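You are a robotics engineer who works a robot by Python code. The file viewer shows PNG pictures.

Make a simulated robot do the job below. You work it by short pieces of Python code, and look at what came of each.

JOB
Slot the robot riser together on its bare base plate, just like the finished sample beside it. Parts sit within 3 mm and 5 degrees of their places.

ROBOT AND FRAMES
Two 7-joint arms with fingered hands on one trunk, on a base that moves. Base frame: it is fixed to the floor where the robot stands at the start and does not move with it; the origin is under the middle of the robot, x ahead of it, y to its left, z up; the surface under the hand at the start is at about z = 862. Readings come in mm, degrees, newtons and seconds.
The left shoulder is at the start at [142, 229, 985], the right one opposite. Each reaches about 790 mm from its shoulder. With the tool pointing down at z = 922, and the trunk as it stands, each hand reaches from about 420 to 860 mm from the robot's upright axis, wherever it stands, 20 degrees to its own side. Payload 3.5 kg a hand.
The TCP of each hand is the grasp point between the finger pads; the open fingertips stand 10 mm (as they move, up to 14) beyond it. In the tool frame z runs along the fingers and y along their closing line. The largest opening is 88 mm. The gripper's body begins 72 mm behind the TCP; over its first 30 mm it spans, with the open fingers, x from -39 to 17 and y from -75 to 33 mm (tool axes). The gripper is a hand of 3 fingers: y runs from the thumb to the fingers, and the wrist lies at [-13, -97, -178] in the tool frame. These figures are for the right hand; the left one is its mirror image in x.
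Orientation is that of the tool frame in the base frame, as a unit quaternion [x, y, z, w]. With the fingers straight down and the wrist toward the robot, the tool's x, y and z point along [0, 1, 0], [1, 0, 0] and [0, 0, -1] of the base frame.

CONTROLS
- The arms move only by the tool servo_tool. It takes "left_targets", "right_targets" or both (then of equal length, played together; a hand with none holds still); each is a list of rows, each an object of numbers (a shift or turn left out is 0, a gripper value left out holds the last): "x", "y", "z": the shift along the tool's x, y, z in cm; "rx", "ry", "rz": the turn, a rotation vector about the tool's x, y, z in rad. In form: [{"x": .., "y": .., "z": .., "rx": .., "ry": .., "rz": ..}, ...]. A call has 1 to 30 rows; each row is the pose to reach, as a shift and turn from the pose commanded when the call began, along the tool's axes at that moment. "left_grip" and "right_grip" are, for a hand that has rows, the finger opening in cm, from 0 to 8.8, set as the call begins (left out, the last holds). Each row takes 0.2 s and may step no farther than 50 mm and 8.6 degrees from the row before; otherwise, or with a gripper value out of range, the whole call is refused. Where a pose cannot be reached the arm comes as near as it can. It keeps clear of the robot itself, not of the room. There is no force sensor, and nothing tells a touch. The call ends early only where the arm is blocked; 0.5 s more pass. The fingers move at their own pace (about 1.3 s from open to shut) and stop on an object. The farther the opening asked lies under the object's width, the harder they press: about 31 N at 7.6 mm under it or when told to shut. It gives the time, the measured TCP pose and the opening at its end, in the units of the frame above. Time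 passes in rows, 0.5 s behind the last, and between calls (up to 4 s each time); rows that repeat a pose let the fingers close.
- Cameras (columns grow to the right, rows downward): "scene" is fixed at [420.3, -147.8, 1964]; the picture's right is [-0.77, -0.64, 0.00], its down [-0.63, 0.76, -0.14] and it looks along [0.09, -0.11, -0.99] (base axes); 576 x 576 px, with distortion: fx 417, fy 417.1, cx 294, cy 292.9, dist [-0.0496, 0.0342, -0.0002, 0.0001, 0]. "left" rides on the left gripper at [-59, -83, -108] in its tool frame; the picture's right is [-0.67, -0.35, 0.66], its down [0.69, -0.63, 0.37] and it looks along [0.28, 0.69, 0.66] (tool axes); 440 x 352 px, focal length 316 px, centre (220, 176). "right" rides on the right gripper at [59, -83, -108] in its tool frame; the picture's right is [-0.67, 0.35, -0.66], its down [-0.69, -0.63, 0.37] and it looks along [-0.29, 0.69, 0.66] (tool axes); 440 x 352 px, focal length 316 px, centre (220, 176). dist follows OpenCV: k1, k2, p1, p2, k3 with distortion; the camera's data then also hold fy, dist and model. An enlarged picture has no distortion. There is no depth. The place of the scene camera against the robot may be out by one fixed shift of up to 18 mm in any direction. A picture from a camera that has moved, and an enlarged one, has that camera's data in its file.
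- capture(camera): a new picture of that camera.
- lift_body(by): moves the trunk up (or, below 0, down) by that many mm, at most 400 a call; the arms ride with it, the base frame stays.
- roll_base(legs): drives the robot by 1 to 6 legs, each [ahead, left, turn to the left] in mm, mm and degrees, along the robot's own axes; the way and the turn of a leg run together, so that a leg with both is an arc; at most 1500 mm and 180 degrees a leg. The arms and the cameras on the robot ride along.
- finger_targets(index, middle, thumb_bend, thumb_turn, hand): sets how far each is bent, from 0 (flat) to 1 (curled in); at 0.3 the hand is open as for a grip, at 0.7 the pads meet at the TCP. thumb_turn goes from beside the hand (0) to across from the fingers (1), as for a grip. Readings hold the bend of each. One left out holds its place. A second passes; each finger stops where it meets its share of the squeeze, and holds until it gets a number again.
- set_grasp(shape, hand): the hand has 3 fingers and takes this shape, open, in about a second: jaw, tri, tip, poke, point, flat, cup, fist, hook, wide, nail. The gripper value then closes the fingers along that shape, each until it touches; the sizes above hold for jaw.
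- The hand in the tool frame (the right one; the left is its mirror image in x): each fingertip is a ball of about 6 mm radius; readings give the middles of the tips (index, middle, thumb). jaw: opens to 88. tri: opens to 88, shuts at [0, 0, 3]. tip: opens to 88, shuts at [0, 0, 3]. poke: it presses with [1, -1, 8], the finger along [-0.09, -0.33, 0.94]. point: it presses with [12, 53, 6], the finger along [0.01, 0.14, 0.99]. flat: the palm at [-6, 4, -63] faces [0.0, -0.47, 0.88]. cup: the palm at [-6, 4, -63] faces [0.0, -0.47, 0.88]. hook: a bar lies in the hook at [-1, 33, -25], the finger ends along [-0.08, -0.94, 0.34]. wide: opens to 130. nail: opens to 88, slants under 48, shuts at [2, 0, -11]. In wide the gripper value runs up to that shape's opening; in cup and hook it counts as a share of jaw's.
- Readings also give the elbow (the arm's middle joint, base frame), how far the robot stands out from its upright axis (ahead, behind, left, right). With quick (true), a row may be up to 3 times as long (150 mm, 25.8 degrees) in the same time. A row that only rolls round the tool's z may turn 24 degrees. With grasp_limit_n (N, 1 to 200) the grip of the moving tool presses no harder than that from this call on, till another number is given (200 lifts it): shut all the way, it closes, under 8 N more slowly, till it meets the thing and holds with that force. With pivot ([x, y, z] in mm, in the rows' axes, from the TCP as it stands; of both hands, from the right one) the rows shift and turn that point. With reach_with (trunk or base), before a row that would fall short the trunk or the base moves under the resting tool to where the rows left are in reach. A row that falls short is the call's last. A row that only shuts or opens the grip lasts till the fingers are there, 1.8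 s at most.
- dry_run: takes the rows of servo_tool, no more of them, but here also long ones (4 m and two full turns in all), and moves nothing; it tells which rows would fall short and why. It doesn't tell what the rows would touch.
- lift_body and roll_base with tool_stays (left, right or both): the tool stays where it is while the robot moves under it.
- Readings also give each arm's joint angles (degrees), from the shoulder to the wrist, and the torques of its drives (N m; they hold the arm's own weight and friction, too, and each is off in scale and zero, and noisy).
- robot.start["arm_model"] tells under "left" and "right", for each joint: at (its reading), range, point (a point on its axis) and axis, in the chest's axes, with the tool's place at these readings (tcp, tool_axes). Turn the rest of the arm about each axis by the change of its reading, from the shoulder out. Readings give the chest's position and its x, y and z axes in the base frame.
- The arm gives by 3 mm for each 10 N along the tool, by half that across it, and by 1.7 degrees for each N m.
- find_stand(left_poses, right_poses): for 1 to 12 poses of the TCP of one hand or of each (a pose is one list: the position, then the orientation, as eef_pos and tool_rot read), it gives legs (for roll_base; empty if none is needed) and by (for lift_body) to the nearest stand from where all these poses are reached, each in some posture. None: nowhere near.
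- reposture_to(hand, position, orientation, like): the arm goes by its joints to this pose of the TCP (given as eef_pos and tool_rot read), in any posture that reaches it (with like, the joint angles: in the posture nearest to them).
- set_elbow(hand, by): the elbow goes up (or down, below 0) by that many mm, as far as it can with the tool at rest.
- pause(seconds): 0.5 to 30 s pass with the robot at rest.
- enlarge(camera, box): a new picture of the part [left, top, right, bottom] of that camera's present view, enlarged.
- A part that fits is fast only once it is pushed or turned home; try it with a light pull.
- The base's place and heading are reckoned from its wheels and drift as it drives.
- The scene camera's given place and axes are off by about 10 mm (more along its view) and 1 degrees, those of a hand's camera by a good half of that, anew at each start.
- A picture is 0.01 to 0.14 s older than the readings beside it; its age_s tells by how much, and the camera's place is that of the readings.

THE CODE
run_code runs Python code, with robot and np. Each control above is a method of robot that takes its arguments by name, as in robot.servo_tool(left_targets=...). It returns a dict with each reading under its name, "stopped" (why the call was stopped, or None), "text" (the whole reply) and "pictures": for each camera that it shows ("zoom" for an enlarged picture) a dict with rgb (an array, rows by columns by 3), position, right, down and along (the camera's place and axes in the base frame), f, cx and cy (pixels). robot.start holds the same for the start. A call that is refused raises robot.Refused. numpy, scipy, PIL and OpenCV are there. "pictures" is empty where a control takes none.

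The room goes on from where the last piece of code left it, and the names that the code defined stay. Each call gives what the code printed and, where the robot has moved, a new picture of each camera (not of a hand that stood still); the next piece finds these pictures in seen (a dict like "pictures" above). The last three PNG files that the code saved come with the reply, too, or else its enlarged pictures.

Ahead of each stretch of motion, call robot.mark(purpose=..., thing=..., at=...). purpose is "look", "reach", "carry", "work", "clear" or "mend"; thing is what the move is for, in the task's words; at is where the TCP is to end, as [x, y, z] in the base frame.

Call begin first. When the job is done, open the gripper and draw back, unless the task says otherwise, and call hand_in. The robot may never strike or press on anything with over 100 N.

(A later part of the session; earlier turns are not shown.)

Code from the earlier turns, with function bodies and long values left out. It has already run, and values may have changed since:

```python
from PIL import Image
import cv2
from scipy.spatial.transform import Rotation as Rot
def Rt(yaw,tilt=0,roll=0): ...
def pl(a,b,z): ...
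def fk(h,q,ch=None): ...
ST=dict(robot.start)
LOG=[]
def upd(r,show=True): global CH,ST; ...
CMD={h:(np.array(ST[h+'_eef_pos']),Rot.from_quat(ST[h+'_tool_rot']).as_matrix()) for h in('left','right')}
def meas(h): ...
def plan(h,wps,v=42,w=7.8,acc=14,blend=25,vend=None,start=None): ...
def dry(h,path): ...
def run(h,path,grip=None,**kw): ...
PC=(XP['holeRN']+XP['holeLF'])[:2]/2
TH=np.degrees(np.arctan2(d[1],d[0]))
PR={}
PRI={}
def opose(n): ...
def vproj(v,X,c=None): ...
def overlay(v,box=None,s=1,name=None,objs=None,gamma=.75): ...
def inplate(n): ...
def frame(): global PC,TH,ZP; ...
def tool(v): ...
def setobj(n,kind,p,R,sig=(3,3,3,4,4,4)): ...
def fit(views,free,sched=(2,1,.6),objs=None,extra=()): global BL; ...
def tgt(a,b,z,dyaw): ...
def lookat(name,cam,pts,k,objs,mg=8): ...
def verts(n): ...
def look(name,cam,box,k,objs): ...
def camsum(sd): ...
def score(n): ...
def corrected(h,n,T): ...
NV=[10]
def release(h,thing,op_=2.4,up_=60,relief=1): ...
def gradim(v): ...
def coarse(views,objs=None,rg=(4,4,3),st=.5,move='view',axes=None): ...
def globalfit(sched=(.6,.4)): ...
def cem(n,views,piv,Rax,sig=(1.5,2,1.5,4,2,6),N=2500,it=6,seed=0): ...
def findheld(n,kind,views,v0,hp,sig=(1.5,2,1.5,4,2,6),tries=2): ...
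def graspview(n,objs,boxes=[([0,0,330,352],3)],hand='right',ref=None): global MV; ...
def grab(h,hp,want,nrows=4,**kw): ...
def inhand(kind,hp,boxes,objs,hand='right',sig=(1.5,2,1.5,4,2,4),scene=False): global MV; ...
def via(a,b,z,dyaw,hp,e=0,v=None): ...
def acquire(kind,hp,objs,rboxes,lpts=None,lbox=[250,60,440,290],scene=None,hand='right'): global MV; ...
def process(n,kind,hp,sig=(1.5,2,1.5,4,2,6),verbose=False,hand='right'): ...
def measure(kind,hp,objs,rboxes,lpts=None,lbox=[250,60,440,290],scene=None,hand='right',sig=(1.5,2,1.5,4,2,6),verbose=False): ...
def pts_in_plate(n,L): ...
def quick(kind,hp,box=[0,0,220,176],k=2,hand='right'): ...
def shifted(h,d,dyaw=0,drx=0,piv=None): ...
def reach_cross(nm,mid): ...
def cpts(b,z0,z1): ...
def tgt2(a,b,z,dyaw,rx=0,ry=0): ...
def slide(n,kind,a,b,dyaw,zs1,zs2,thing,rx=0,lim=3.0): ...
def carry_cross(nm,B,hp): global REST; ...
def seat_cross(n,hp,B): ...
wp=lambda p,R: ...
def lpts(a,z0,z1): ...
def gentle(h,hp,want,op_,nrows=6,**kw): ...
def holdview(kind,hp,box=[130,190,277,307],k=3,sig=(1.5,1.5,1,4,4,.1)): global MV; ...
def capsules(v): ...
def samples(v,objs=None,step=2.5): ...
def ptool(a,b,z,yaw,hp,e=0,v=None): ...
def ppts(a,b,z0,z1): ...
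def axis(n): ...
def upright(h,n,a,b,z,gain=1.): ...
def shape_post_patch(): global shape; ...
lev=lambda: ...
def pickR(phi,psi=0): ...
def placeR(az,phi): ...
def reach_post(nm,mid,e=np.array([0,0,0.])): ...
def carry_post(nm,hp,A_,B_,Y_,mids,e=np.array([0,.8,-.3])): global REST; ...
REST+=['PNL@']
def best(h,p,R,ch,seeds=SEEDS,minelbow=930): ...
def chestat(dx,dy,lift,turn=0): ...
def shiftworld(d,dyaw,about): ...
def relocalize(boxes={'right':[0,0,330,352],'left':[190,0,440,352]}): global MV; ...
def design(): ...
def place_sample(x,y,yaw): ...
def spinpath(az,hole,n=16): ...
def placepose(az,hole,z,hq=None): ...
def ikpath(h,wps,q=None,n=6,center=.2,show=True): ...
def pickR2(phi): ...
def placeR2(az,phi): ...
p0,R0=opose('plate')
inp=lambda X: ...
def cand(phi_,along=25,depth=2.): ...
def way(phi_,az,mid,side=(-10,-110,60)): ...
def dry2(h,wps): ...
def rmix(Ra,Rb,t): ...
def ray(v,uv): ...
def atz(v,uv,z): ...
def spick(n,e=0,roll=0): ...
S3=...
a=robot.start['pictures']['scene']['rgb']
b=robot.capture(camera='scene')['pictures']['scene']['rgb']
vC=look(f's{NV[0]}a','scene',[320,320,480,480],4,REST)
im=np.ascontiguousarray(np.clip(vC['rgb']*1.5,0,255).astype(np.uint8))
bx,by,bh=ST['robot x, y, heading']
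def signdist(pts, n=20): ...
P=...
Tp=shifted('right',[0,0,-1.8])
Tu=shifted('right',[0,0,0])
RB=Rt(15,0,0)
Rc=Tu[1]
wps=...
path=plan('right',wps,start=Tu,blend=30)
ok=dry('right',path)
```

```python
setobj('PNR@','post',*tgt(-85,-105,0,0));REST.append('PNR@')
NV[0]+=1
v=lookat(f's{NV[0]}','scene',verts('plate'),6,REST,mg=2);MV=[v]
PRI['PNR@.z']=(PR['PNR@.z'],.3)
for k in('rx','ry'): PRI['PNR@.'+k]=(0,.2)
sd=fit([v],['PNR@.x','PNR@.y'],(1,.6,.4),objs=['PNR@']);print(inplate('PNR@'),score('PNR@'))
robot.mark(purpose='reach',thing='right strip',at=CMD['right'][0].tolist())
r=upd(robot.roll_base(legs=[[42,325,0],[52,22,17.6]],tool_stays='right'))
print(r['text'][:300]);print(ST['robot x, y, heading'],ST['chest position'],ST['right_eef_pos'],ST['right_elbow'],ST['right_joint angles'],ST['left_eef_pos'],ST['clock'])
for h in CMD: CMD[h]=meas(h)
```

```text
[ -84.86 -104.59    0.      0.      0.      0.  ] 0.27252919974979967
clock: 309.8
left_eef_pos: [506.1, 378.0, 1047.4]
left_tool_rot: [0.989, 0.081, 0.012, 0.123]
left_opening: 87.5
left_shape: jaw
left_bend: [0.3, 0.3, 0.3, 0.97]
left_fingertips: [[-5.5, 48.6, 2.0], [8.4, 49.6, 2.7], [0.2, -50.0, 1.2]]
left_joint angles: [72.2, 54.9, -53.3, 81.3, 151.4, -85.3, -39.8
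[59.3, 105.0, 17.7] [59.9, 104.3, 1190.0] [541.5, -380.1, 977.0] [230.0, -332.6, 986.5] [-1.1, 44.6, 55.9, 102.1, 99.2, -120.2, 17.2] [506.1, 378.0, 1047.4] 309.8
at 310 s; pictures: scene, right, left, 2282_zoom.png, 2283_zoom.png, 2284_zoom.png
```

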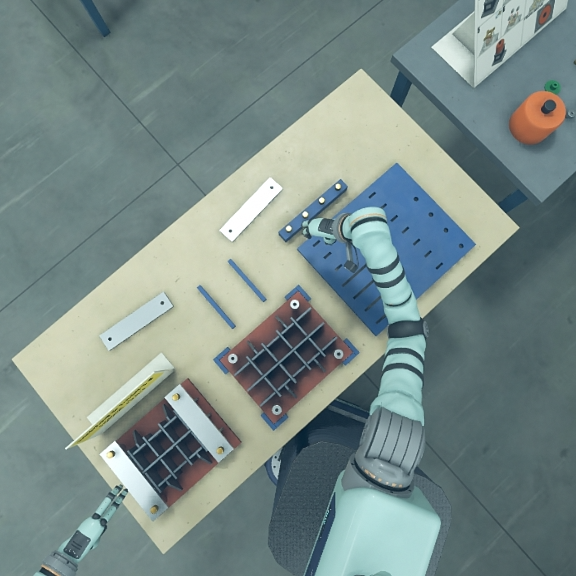

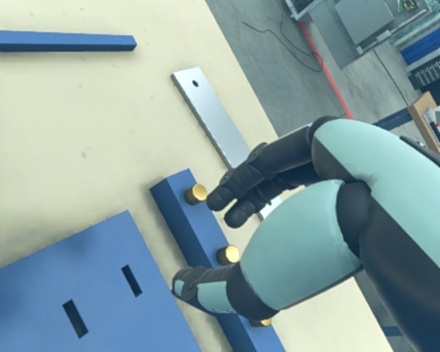

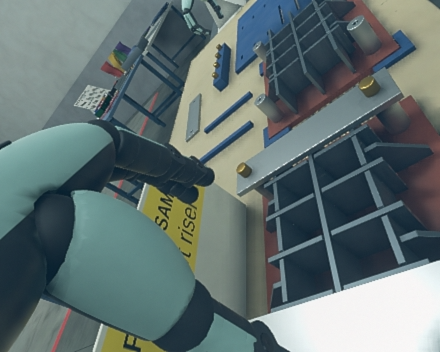

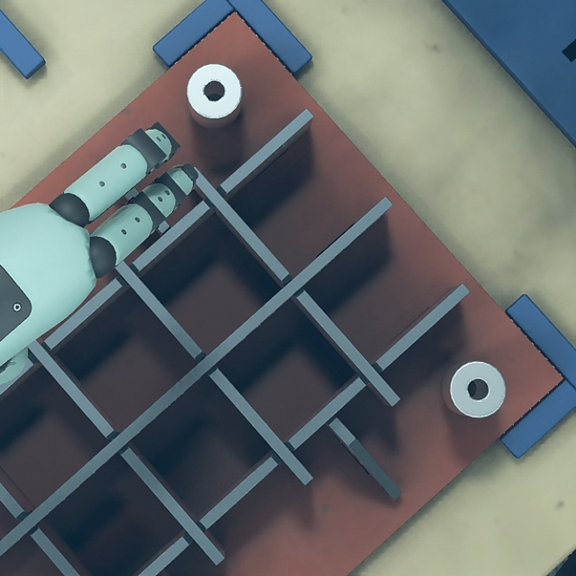

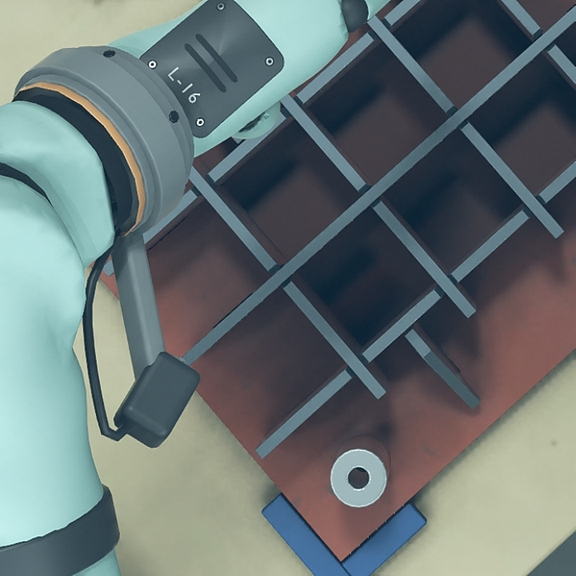

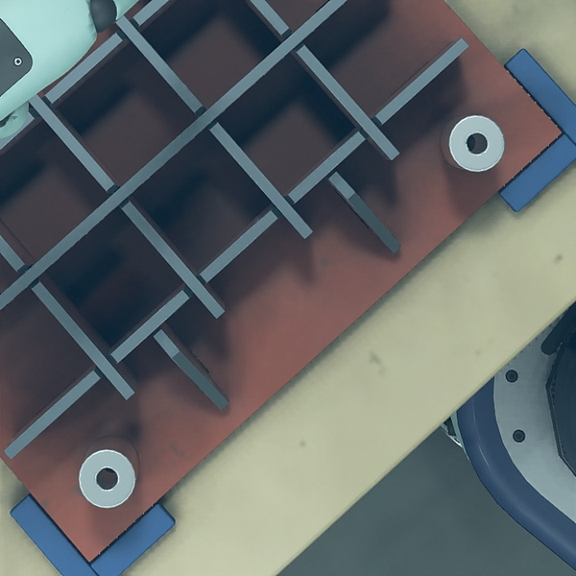

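```python
out=relocalize({'right':[0,0,330,352],'left':[170,0,440,200]})
Image.fromarray(overlay(MV[0],[0,0,990,1056],.8)).save('a.png');Image.fromarray(overlay(MV[1],[0,0,810,600],1.1)).save('b.png')
for p,c in out: print(p,c)
for v in MV:
    pt,Rt_=tool(v);p,R=meas(v['cam']);print(v['cam'],pt-p,np.degrees(Rot.from_matrix(Rt_@R.T).as_rotvec()))
```

```text
right [ 1.53 -4.42 -1.03 -0.03  0.18  0.31] n 311 of 355 med 0.05
left [-0.94 -3.17 -0.18 -0.01  0.12  0.17] n 2322 of 2405 med 0.23
[ 542.06 -380.5   978.47] [ 1.53 -4.42 -1.03 -0.03  0.18  0.31]
[ 504.15  376.83 1047.45] [-0.94 -3.17 -0.18 -0.01  0.12  0.17]
right [ 2.1  -4.82  0.44] [-0.08  0.44  0.36]
left [-2.89 -4.34 -0.12] [0.05 0.09 0.28]
at 310 s; pictures: a.png, b.png
```

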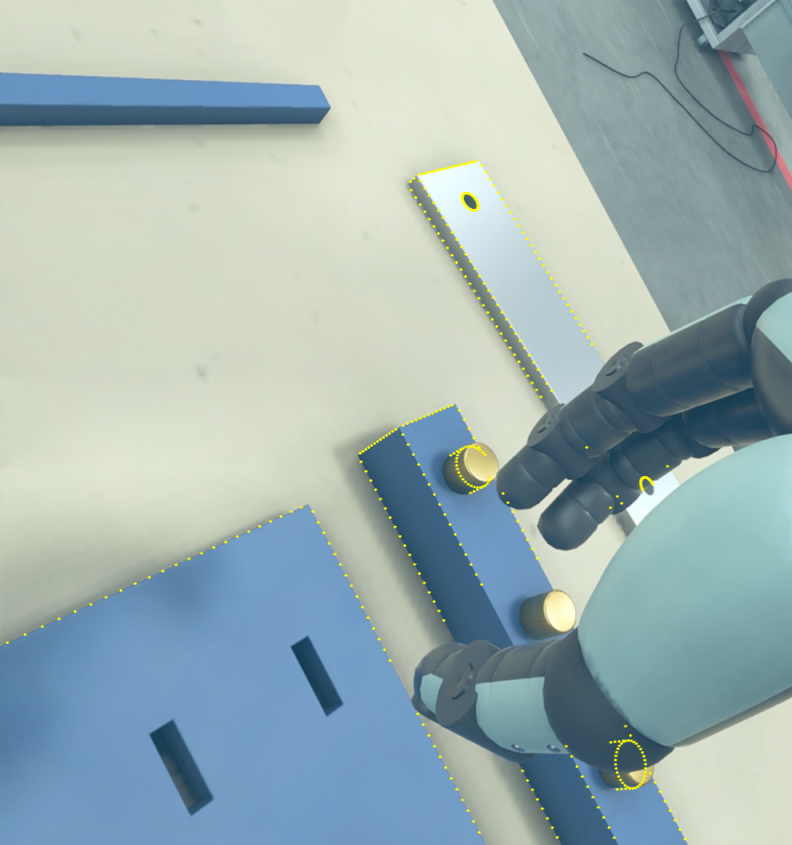

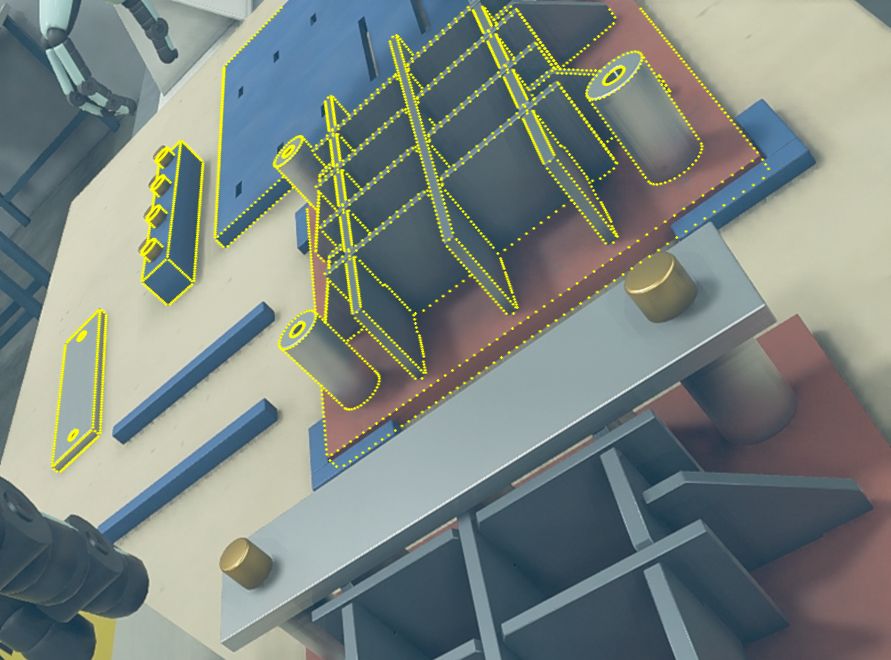

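```python
shiftworld(np.array([-.3,3.8,0]),-.2,np.array([520.,0,0]));print(PC,TH,ZP)
p0,R0=opose('plate')
gS,RS=spick('SR',-1)
path=plan('right',[(gS+[-25,0,75],RS),(gS+[0,0,24],RS,25)],blend=40)
T2=(pl(0,-105,ZP+59.5),Rt(TH+90,0,0))
print(dry2('right',[path[-1],(gS,RS),(gS+[0,0,70],RS),(pl(200,-130,ZP+100),Rt(TH+60,0,0)),(pl(0,-105,ZP+90),T2[1]),T2]))
if dry('right',path):
    robot.mark(purpose='reach',thing='right strip',at=gS.tolist())
    run('right',path,grip=6.6,grasp_limit_n=200)
    print(ST['right_elbow'],ST['right_fingertips'])
    hp=graspview('SR',REST,boxes=[([0,0,440,352],3)])
    Image.fromarray(overlay(MV[0],[0,0,1320,1056],.8)).save('a.png')
```

```text
[ 422.9  -104.78] -9.654289743347862 859.3369984069982
every row is in reach
dry 10 every row is in reach
right t 312.8 pos [ 755.4 -357.8  885.1] err [0.13 0.37 2.26] [ 0.    0.   -0.26] open 66.6 q [34.4, 46.0, 30.9, 51.8, 52.5, -78.2, 4.9]
[388.7, -259.4, 1029.9] [[5.3, 38.0, 4.8], [-9.0, 39.1, 2.6], [-0.7, -39.4, 2.7]]
view corr [-0.96  0.15 -2.41  0.04  0.02  0.09] n 156 med 0.07 score 0.48
tool-cmd [-0.86  0.24  0.3 ] [-0.04  0.08 -0.03]
in hand [-1.16  0.92 34.91] yaw,rx,ry [ 0.03  0.04 -0.08]
at 313 s; pictures: scene, right, a.png
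```

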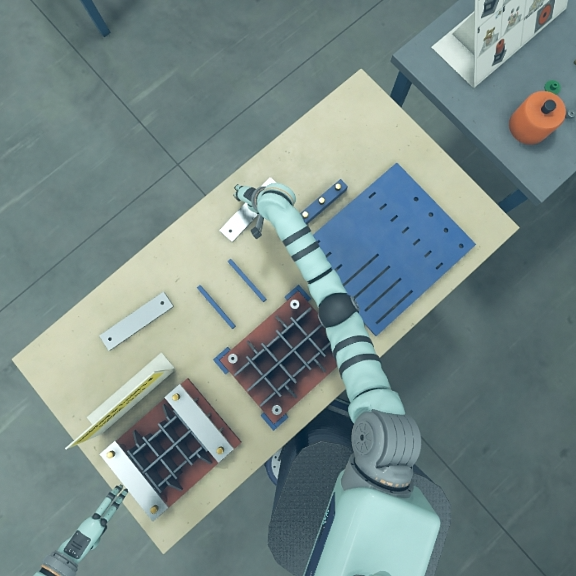

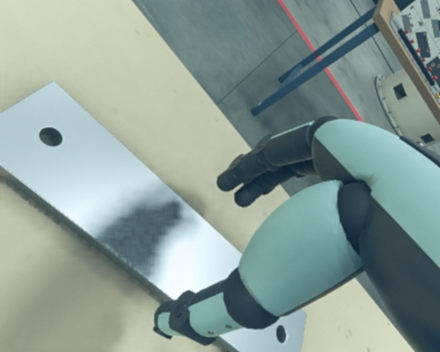

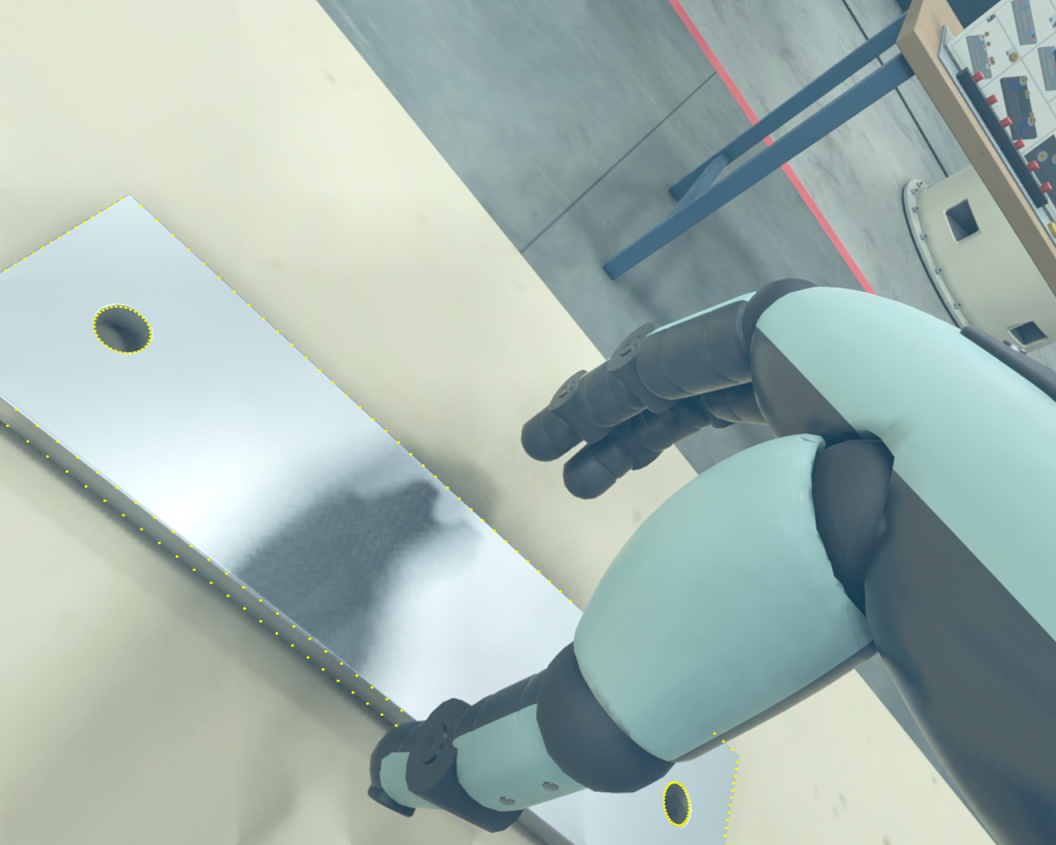

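```python
p,R=CMD['right'];g=p+R@(hp[0]-[-1,0,10.3])
run('right',plan('right',[(g,R,14)]))
hp=graspview('SR',['SR'],boxes=[([0,0,440,352],3)])
print(ST['right_fingertips'])
v2=look('tmp','right',[110,130,290,352],5,['SR']);Image.fromarray(overlay(v2,[0,0,900,1110],.85)).save('a.png')
```

```text
right t 313.7 pos [ 755.2 -356.8  859.4] err [-0.98  1.58  1.17] [ 0.    0.   -0.26] open 66.6 q [34.3, 45.2, 30.2, 48.2, 51.5, -73.3, 1.9]
view corr [-1.56  0.47 -1.61  0.01  0.02  0.12] n 166 med 0.06 score 0.54
tool-cmd [-1.2   1.13  0.76] [ 0.04  0.02 -0.03]
in hand [-1.92  0.34 10.76] yaw,rx,ry [ 0.03 -0.05 -0.03]
[[5.3, 38.0, 4.8], [-9.0, 39.1, 2.6], [-0.7, -39.4, 2.7]]
at 314 s; pictures: scene, right, a.png
```

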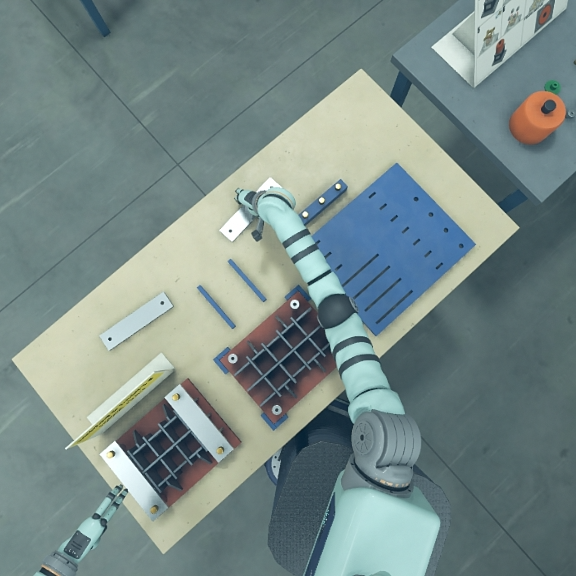

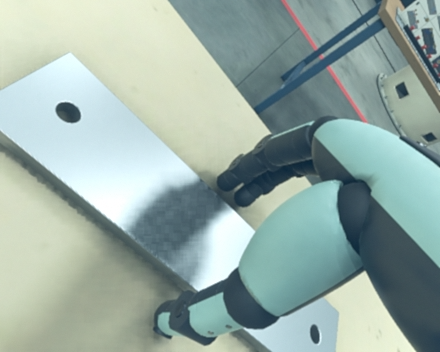

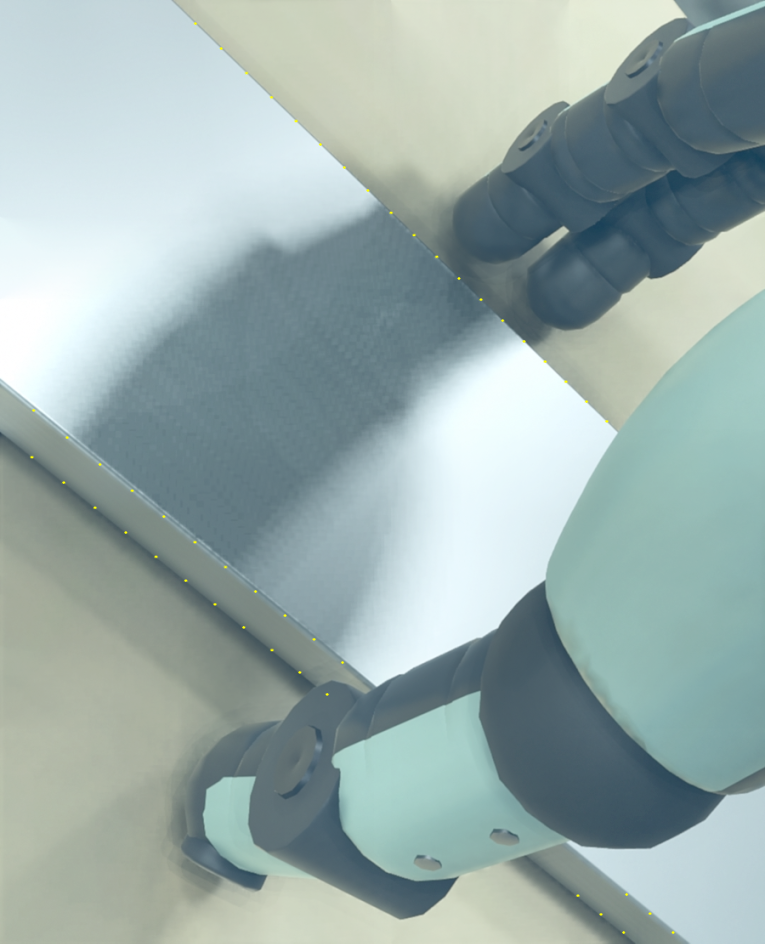

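```python
p,R=CMD['right'];g=p+R@[0,0,1.9]
run('right',[(g,R)]*2)
run('right',[(g,R)]*5,grip=0)
print(ST['right_fingertips'],ST['right_bend'])
n,hq=holdview('strip',(hp[0]-[0,0,1.8],hp[1]),box=[0,0,440,352],k=3,sig=(1,1,1,.5,.5,1))
Image.fromarray(overlay(MV[0],[0,0,1320,1056],.8,objs=[n])).save('a.png')
```

```text
right t 314.2 pos [ 755.5 -357.9  859. ] err [-0.68  0.48  2.67] [-0.09 -0.4  -0.1 ] open 66.8 q [34.4, 45.2, 30.1, 47.7, 51.4, -72.6, 1.3]
right t 315.7 pos [ 755.4 -357.9  859.4] err [-0.78  0.48  3.07] [-0.   -0.16 -0.1 ] open 48.9 q [34.5, 45.3, 30.1, 47.6, 51.4, -72.8, 1.4]
[[5.1, 30.9, 3.9], [-9.1, 30.4, 3.3], [-0.1, -30.7, 3.8]] [0.47, 0.48, 0.48, 1.0]
score 0.52 [0.16 0.13 0.19 0.13 0.15 0.27]
in hand [-1.72  0.42 10.5 ] yaw,rx,ry [-0.12 -0.06 -0.14]
at 316 s; pictures: scene, right, a.png
```

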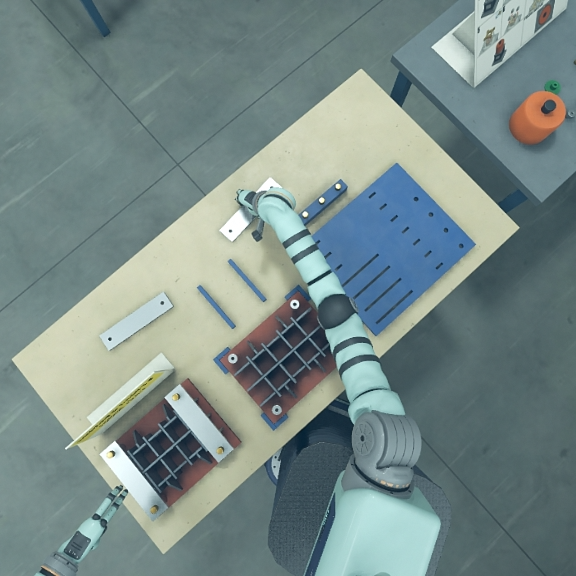

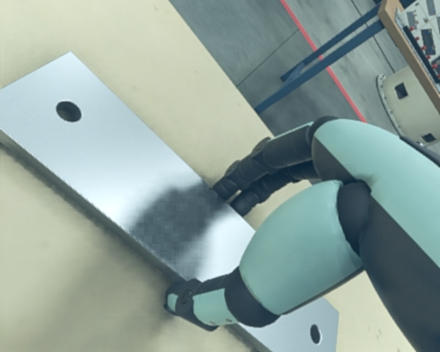

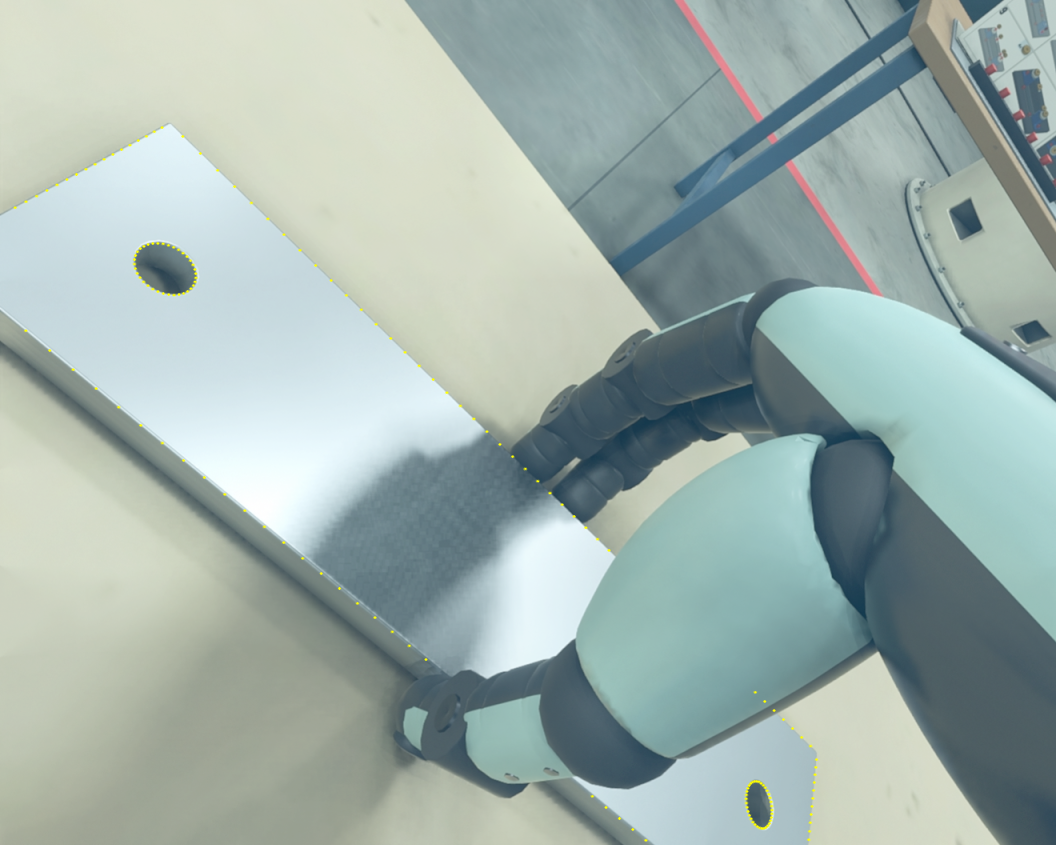

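```python
p,R=CMD['right']
robot.mark(purpose='carry',thing='right strip',at=pl(0,-105,ZP+60.4).tolist())
run('right',plan('right',[(p+[0,0,18],R,8)]))
print(ST['right_fingertips'],ST['right_bend'])
n,hq=holdview('strip',hq,box=[0,0,440,352],k=3,sig=(1,1,1.5,2,3,1))
Image.fromarray(overlay(MV[0],[0,0,1320,1056],.8,objs=[n])).save('a.png')
```

```text
right t 316.7 pos [ 754.9 -358.2  875.6] err [-1.28  0.18  1.27] [ 0.08 -0.08 -0.26] open 36.6 q [34.3, 45.8, 30.6, 50.7, 52.3, -76.7, 4.0]
[[4.6, 28.0, 2.9], [-10.2, 29.2, 2.9], [-0.5, -27.4, 3.1]] [0.5, 0.5, 0.55, 1.0]
score 0.57 [0.14 0.11 0.17 0.1  0.13 0.26]
in hand [-1.49 -0.02 11.27] yaw,rx,ry [-0.59  1.36 -0.61]
at 317 s; pictures: scene, right, a.png
```

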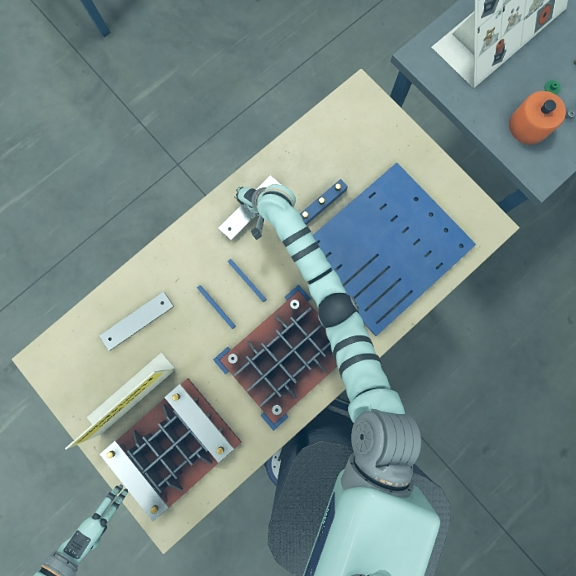

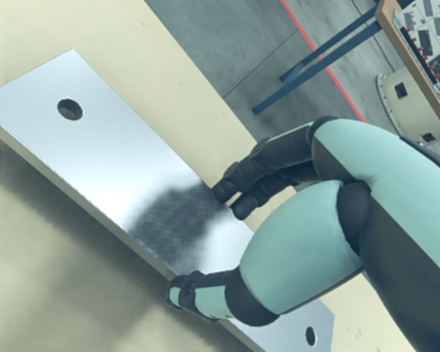

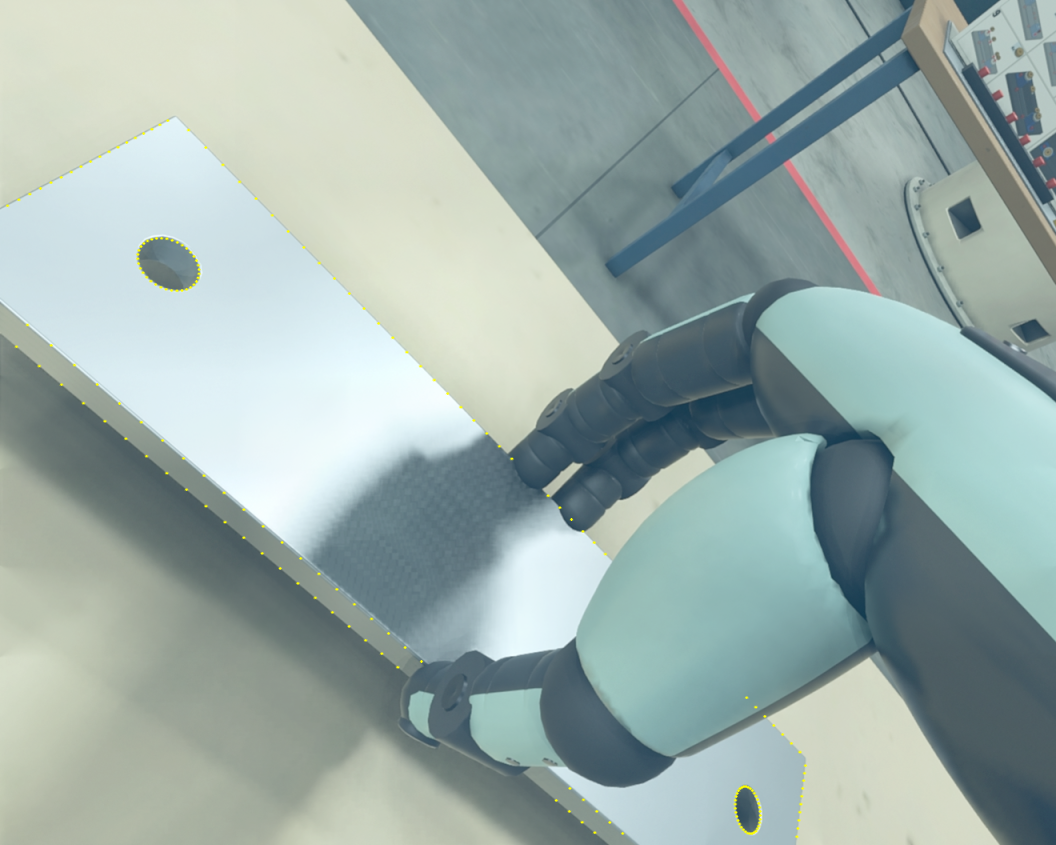

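```python
va=look('ta','right',[150,160,290,352],6,[n])
upd(robot.pause(seconds=1.5))
print(ST['right_opening'],ST['right_fingertips'],ST['right_bend'])
n,hq1=holdview('strip',hq,box=[0,0,440,352],k=3,sig=(1,1,1.,1,1,1))
vb=look('tb','right',[150,160,290,352],6,[n])
Image.fromarray(np.hstack([va['rgb'],vb['rgb']])).resize((1344,922)).save('a.png')
```

```text
36.6 [[4.6, 28.0, 2.9], [-10.2, 29.2, 2.9], [-0.5, -27.4, 3.1]] [0.5, 0.5, 0.55, 1.0]
score 0.56 [0.14 0.11 0.17 0.1  0.13 0.26]
in hand [-1.38 -0.01 11.3 ] yaw,rx,ry [-0.6   2.08 -0.64]
at 318 s; pictures: scene, a.png
```

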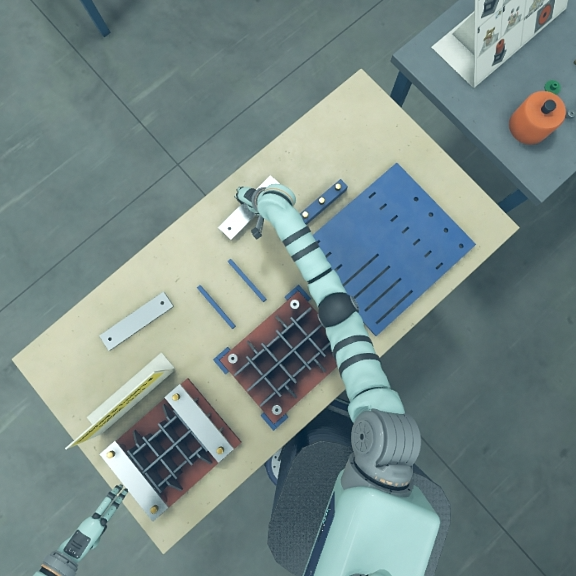

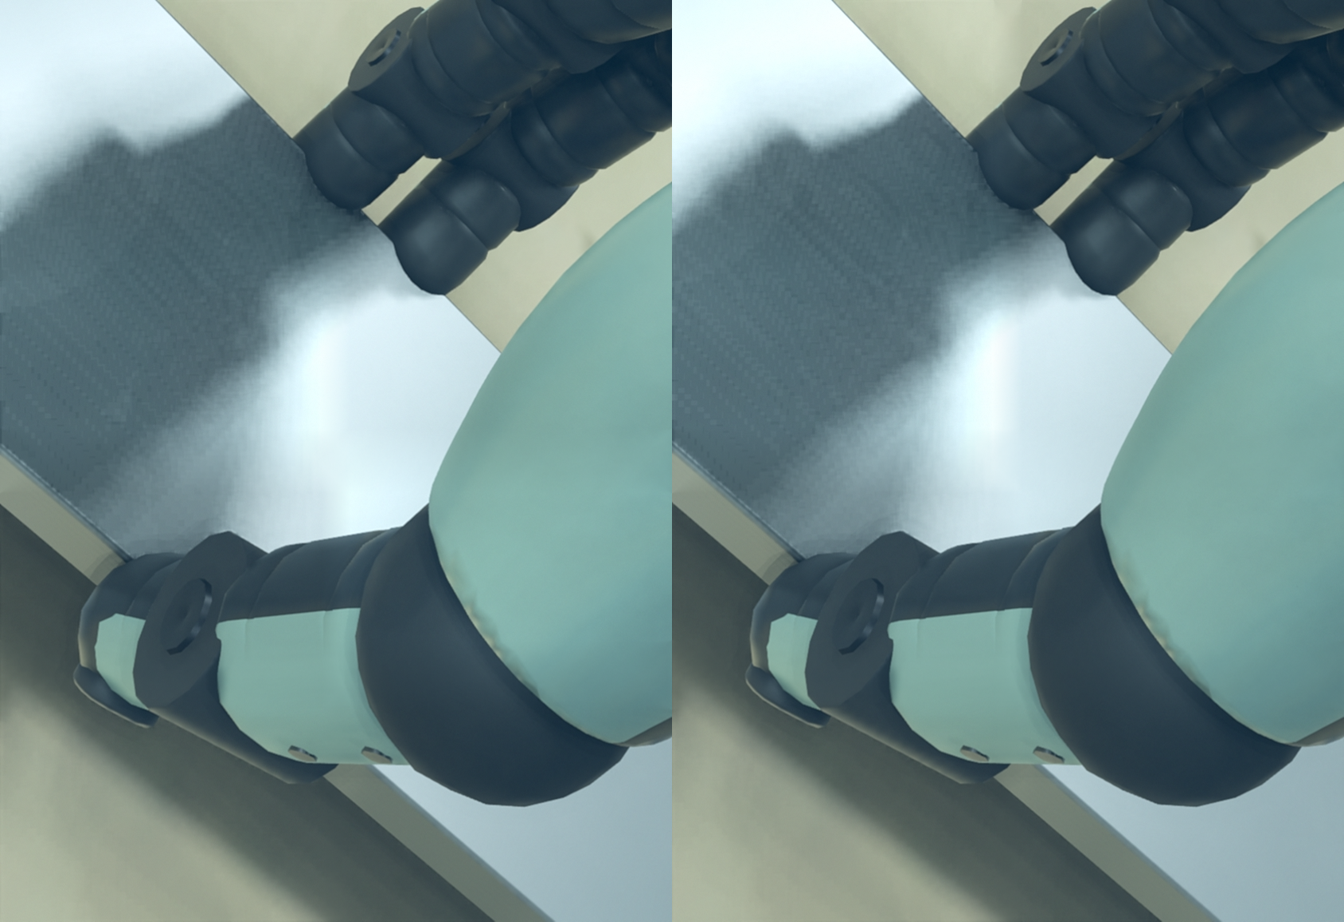

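```python
run('right',[CMD['right']]*3,grasp_limit_n=15)
print(ST['right_opening'],ST['right_fingertips'],ST['right_bend'])
n,hq2=holdview('strip',hq1,box=[0,0,440,352],k=3,sig=(1,1,1.,1,1,1))
vc=look('tc','right',[150,160,290,352],6,[n])
Image.fromarray(np.hstack([vb['rgb'],vc['rgb']])).resize((1344,922)).save('a.png')
```

```text
right t 319.3 pos [ 754.2 -358.5  877.5] err [-1.98 -0.12  3.17] [ 0.08 -0.08 -0.26] open 9.8 q [34.4, 45.9, 30.6, 50.4, 52.3, -76.5, 3.8]
9.8 [[4.4, 12.9, 4.7], [-9.0, 12.6, 3.5], [-0.2, -9.9, 2.2]] [0.64, 0.64, 0.66, 1.0]
score 0.13 [0.58 0.47 0.65 0.52 0.66 0.97]
in hand [-0.73 -0.03 11.92] yaw,rx,ry [-0.37  1.85  1.05]
at 319 s; pictures: scene, right, a.png
```

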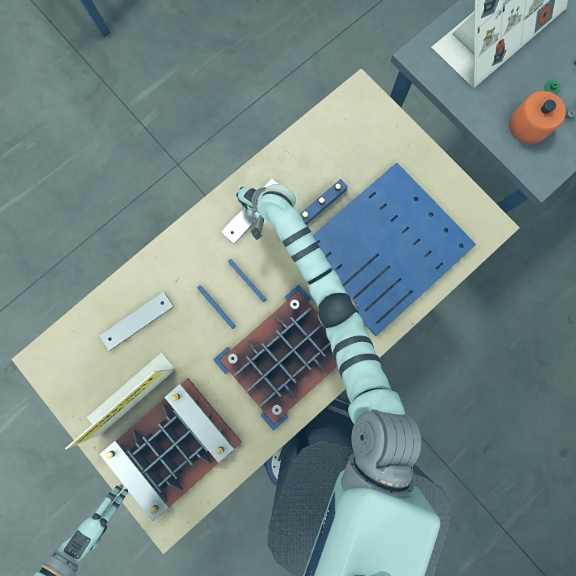

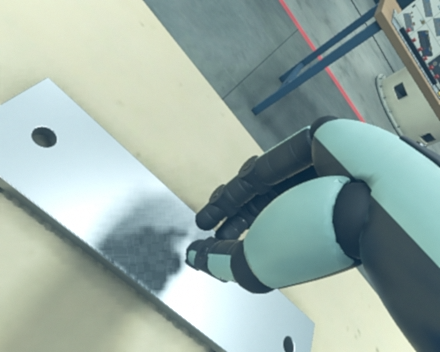

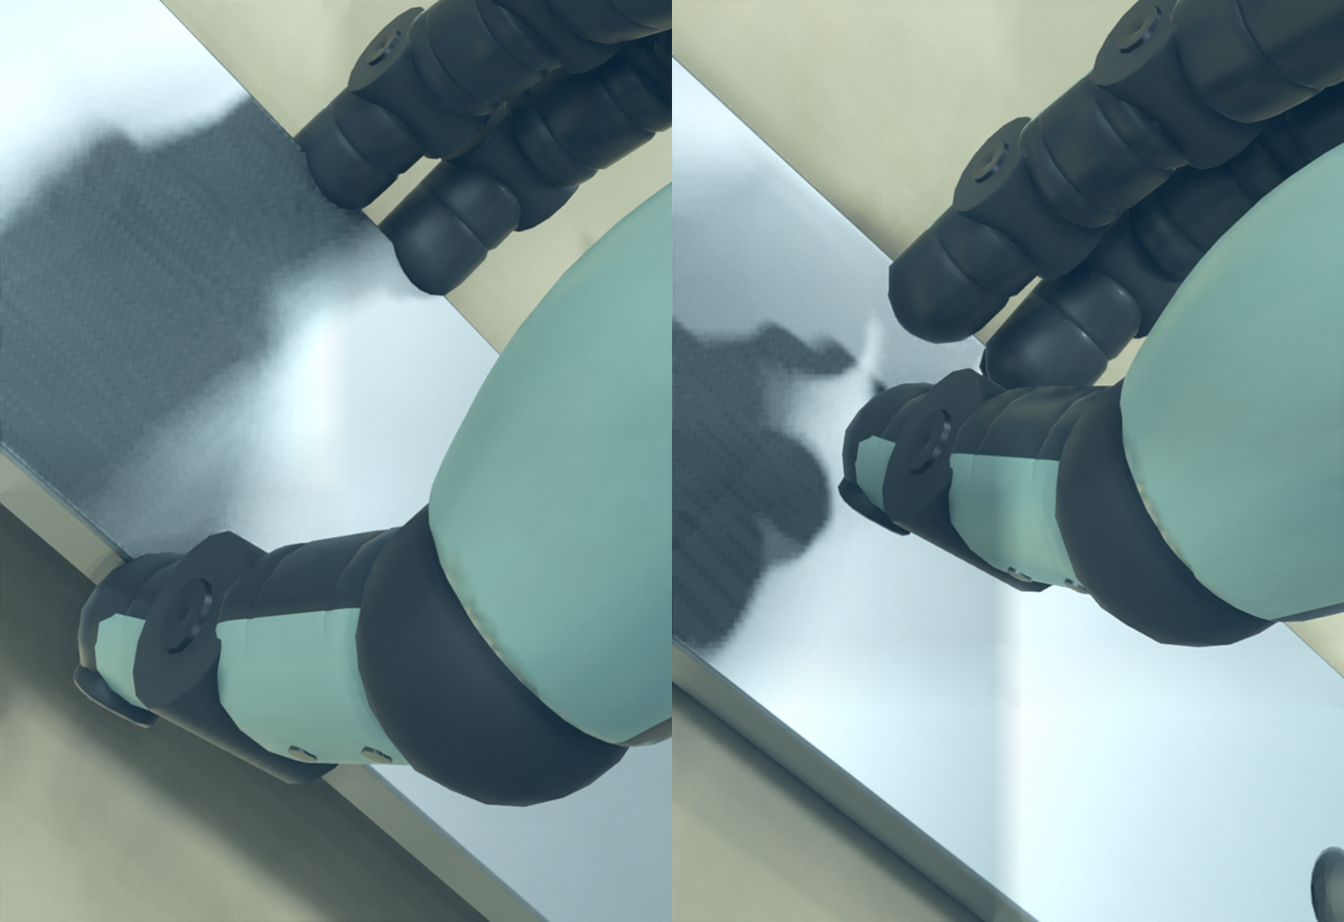

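```python
last=None
for L in LOG[-9:]:
    print(L['clock'],L['right_eef_pos'],L['right_opening'],L['right_joint torques'],L['right_bend'])
q=np.array(ST['right_joint angles']);pp_,RR,pts,axs=fk('right',q);print('torque per N of load',np.array([np.dot(a,np.cross(pp_-p_,[0,0,1]))/1000 for a,p_ in zip(axs,pts)]))
n,hq=holdview('strip',(np.array([-1.5,0,28.]),hp[1]),box=[0,0,440,352],k=3,sig=(3,3,1.5,.3,.3,2))
Image.fromarray(overlay(MV[0],[0,0,1320,1056],.8,objs=[n])).save('a.png')
```

```text
299.9 [541.1, -385.9, 979.2] 32.2 [8.54, 1.77, 1.25, 2.78, -0.1, 0.41, -0.01] [0.55, 0.55, 0.56, 1.0]
309.8 [541.5, -380.1, 977.0] 32.2 [1.72, 9.3, 2.24, 2.09, 0.27, 0.39, 0.04] [0.55, 0.55, 0.56, 1.0]
312.8 [755.4, -357.8, 885.1] 66.6 [6.66, 8.99, 1.14, 3.25, 0.14, 0.4, 0.05] [0.4, 0.4, 0.39, 0.99]
313.7 [755.2, -356.8, 859.4] 66.6 [6.63, 8.78, 1.1, 3.4, 0.13, 0.38, 0.03] [0.4, 0.4, 0.39, 0.99]
314.2 [755.5, -357.9, 859.0] 66.8 [5.48, 7.55, 0.7, 2.24, -0.06, -0.02, -0.01] [0.4, 0.4, 0.39, 0.99]
315.7 [755.4, -357.9, 859.4] 48.9 [5.57, 7.66, 0.6, 1.95, -0.07, -0.21, -0.01] [0.47, 0.48, 0.48, 1.0]
316.7 [754.9, -358.2, 875.6] 36.6 [9.03, 11.62, 1.73, 4.68, 0.42, 1.35, 0.05] [0.5, 0.5, 0.55, 1.0]
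318.2 [755.8, -359.1, 875.8] 36.6 [8.87, 11.26, 1.76, 4.73, 0.44, 1.23, 0.06] [0.5, 0.5, 0.55, 1.0]
319.3 [754.2, -358.5, 877.5] 9.8 [6.51, 9.26, 1.17, 3.33, 0.21, 0.38, 0.06] [0.64, 0.64, 0.66, 1.0]
torque per N of load [0.44 0.44 0.13 0.35 0.04 0.09 0.01]
score 0.51 [0.15 0.12 0.22 0.11 0.16 0.34]
in hand [-0.84 -6.07 27.22] yaw,rx,ry [-0.24 -0.17 -0.24]
at 319 s; pictures: a.png
```

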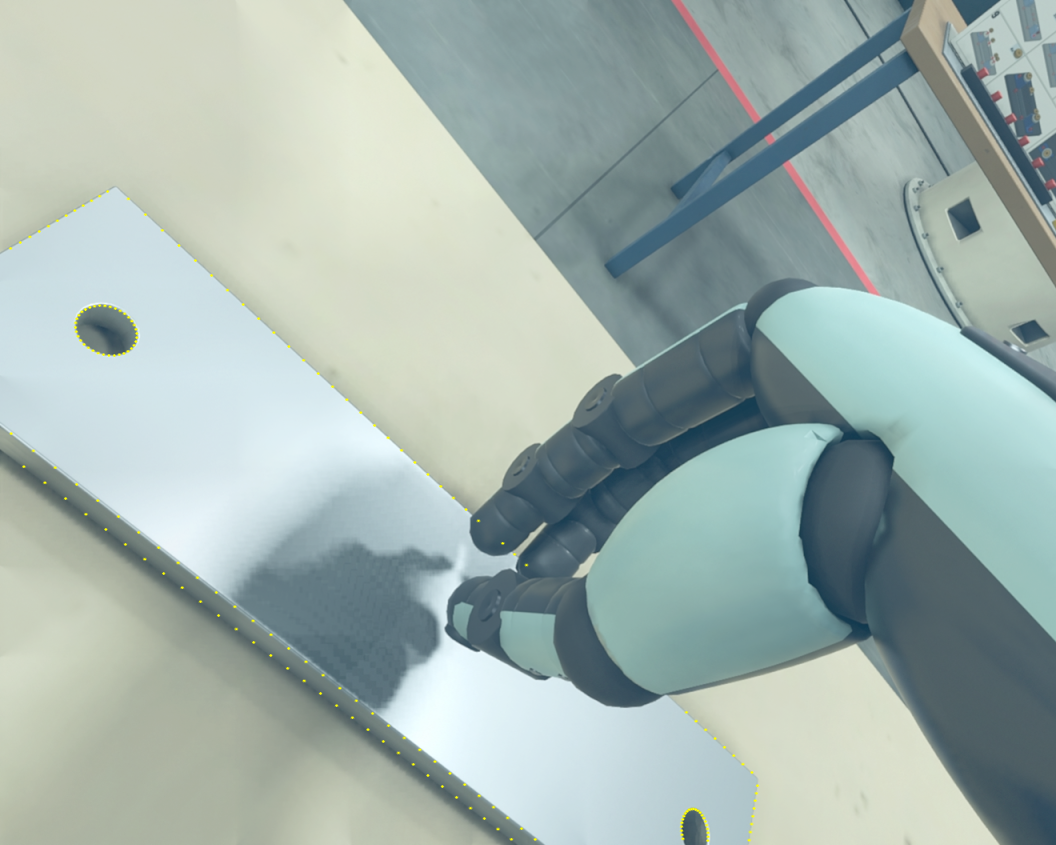

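```python
p,R=CMD['right'];g=p+R@(hq[0]-[-1.2,0,10.3])
robot.mark(purpose='mend',thing='right strip',at=g.tolist())
top=np.r_[g[:2],p[2]+1]
run('right',plan('right',[(top,R,3)])+[(top,R)]*1+plan('right',[(g,R,9)],start=(top,R)),grip=5.9,grasp_limit_n=200)
n,hq=holdview('strip',(np.array([-1.2,0,10.5]),hp[1]),box=[0,0,440,352],k=3,sig=(1.5,1.5,1,.3,.3,1))
print(ST['right_fingertips'],ST['right_joint torques'])
Image.fromarray(overlay(MV[0],[0,0,1320,1056],.8,objs=[n])).save('a.png')
```

```text
right t 321.4 pos [ 747.8 -357.3  860.3] err [-2.34  0.38  2.88] [ 0.07 -0.25 -0.26] open 61.9 q [32.3, 44.7, 30.7, 51.4, 52.2, -74.7, 3.2]
score 0.56 [0.14 0.12 0.18 0.11 0.14 0.26]
in hand [-1.01  0.78 10.96] yaw,rx,ry [-0.3  -0.16 -0.3 ]
[[5.2, 35.1, 4.7], [-8.9, 36.0, 2.1], [0.0, -35.9, 3.4]] [6.27, 8.38, 1.23, 3.03, 0.11, 0.2, 0.07]
at 321 s; pictures: scene, right, a.png
```

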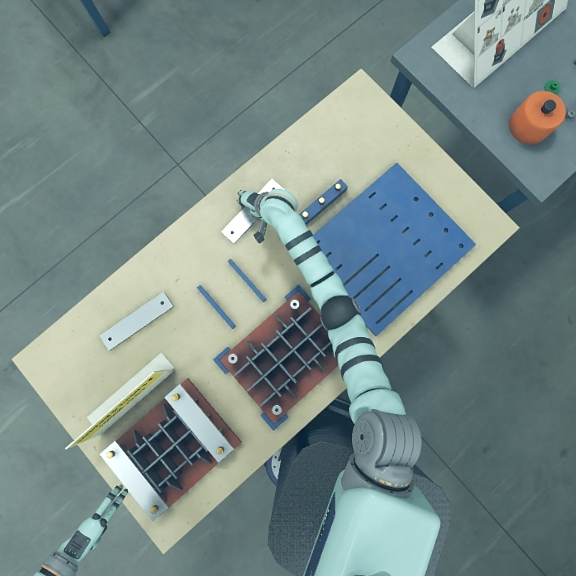

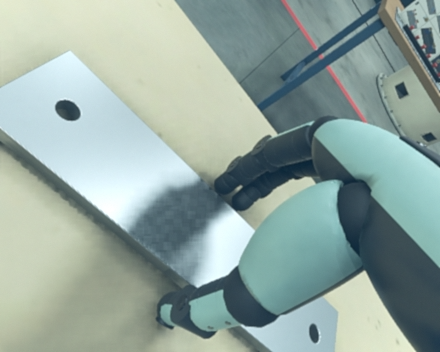

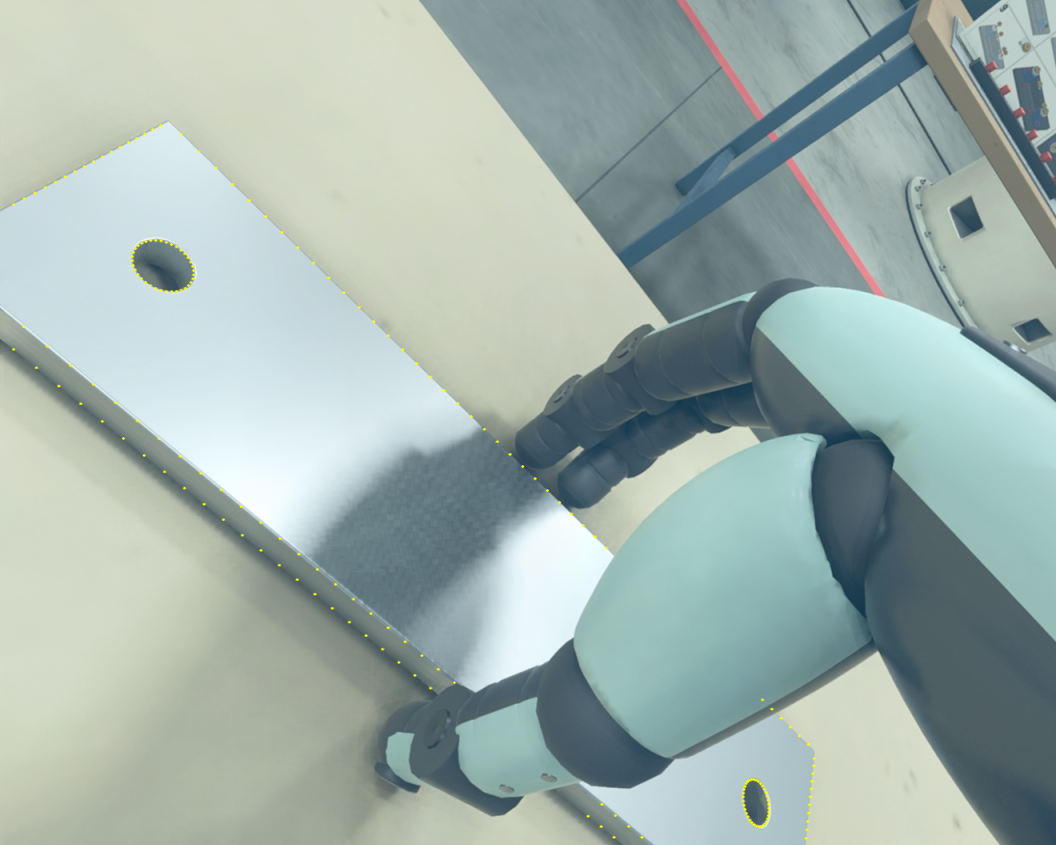

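```python
p,R=CMD['right'];g=p+R@[0,.6,3.0]
run('right',[(g,R)]*8,grip=0)
print(ST['right_fingertips'],ST['right_bend'],ST['right_joint torques'])
n,hq=holdview('strip',(np.array([-1.,0.3,10.2]),hq[1]),box=[0,0,440,352],k=3,sig=(1,1,1,.5,.5,1))
vd=look('td','right',[150,160,290,352],6,[n])
Image.fromarray(np.hstack([va['rgb'],vd['rgb']])).resize((1344,922)).save('a.png')
```

```text
right t 323.0 pos [ 748.5 -357.1  861.2] err [-2.24  0.61  6.78] [ 0.07 -0.25 -0.26] open 49.9 q [32.8, 44.7, 30.5, 50.5, 52.0, -74.2, 2.8]
[[4.6, 30.0, 3.6], [-9.5, 30.6, 3.3], [0.3, -31.5, 3.1]] [0.48, 0.48, 0.47, 1.0] [5.48, 7.4, 0.43, 1.65, -0.07, -0.21, 0.01]
score 0.54 [0.14 0.12 0.17 0.1  0.13 0.26]
in hand [-2.2   0.04 10.67] yaw,rx,ry [-0.26 -0.18 -0.25]
at 323 s; pictures: scene, right, a.png
```

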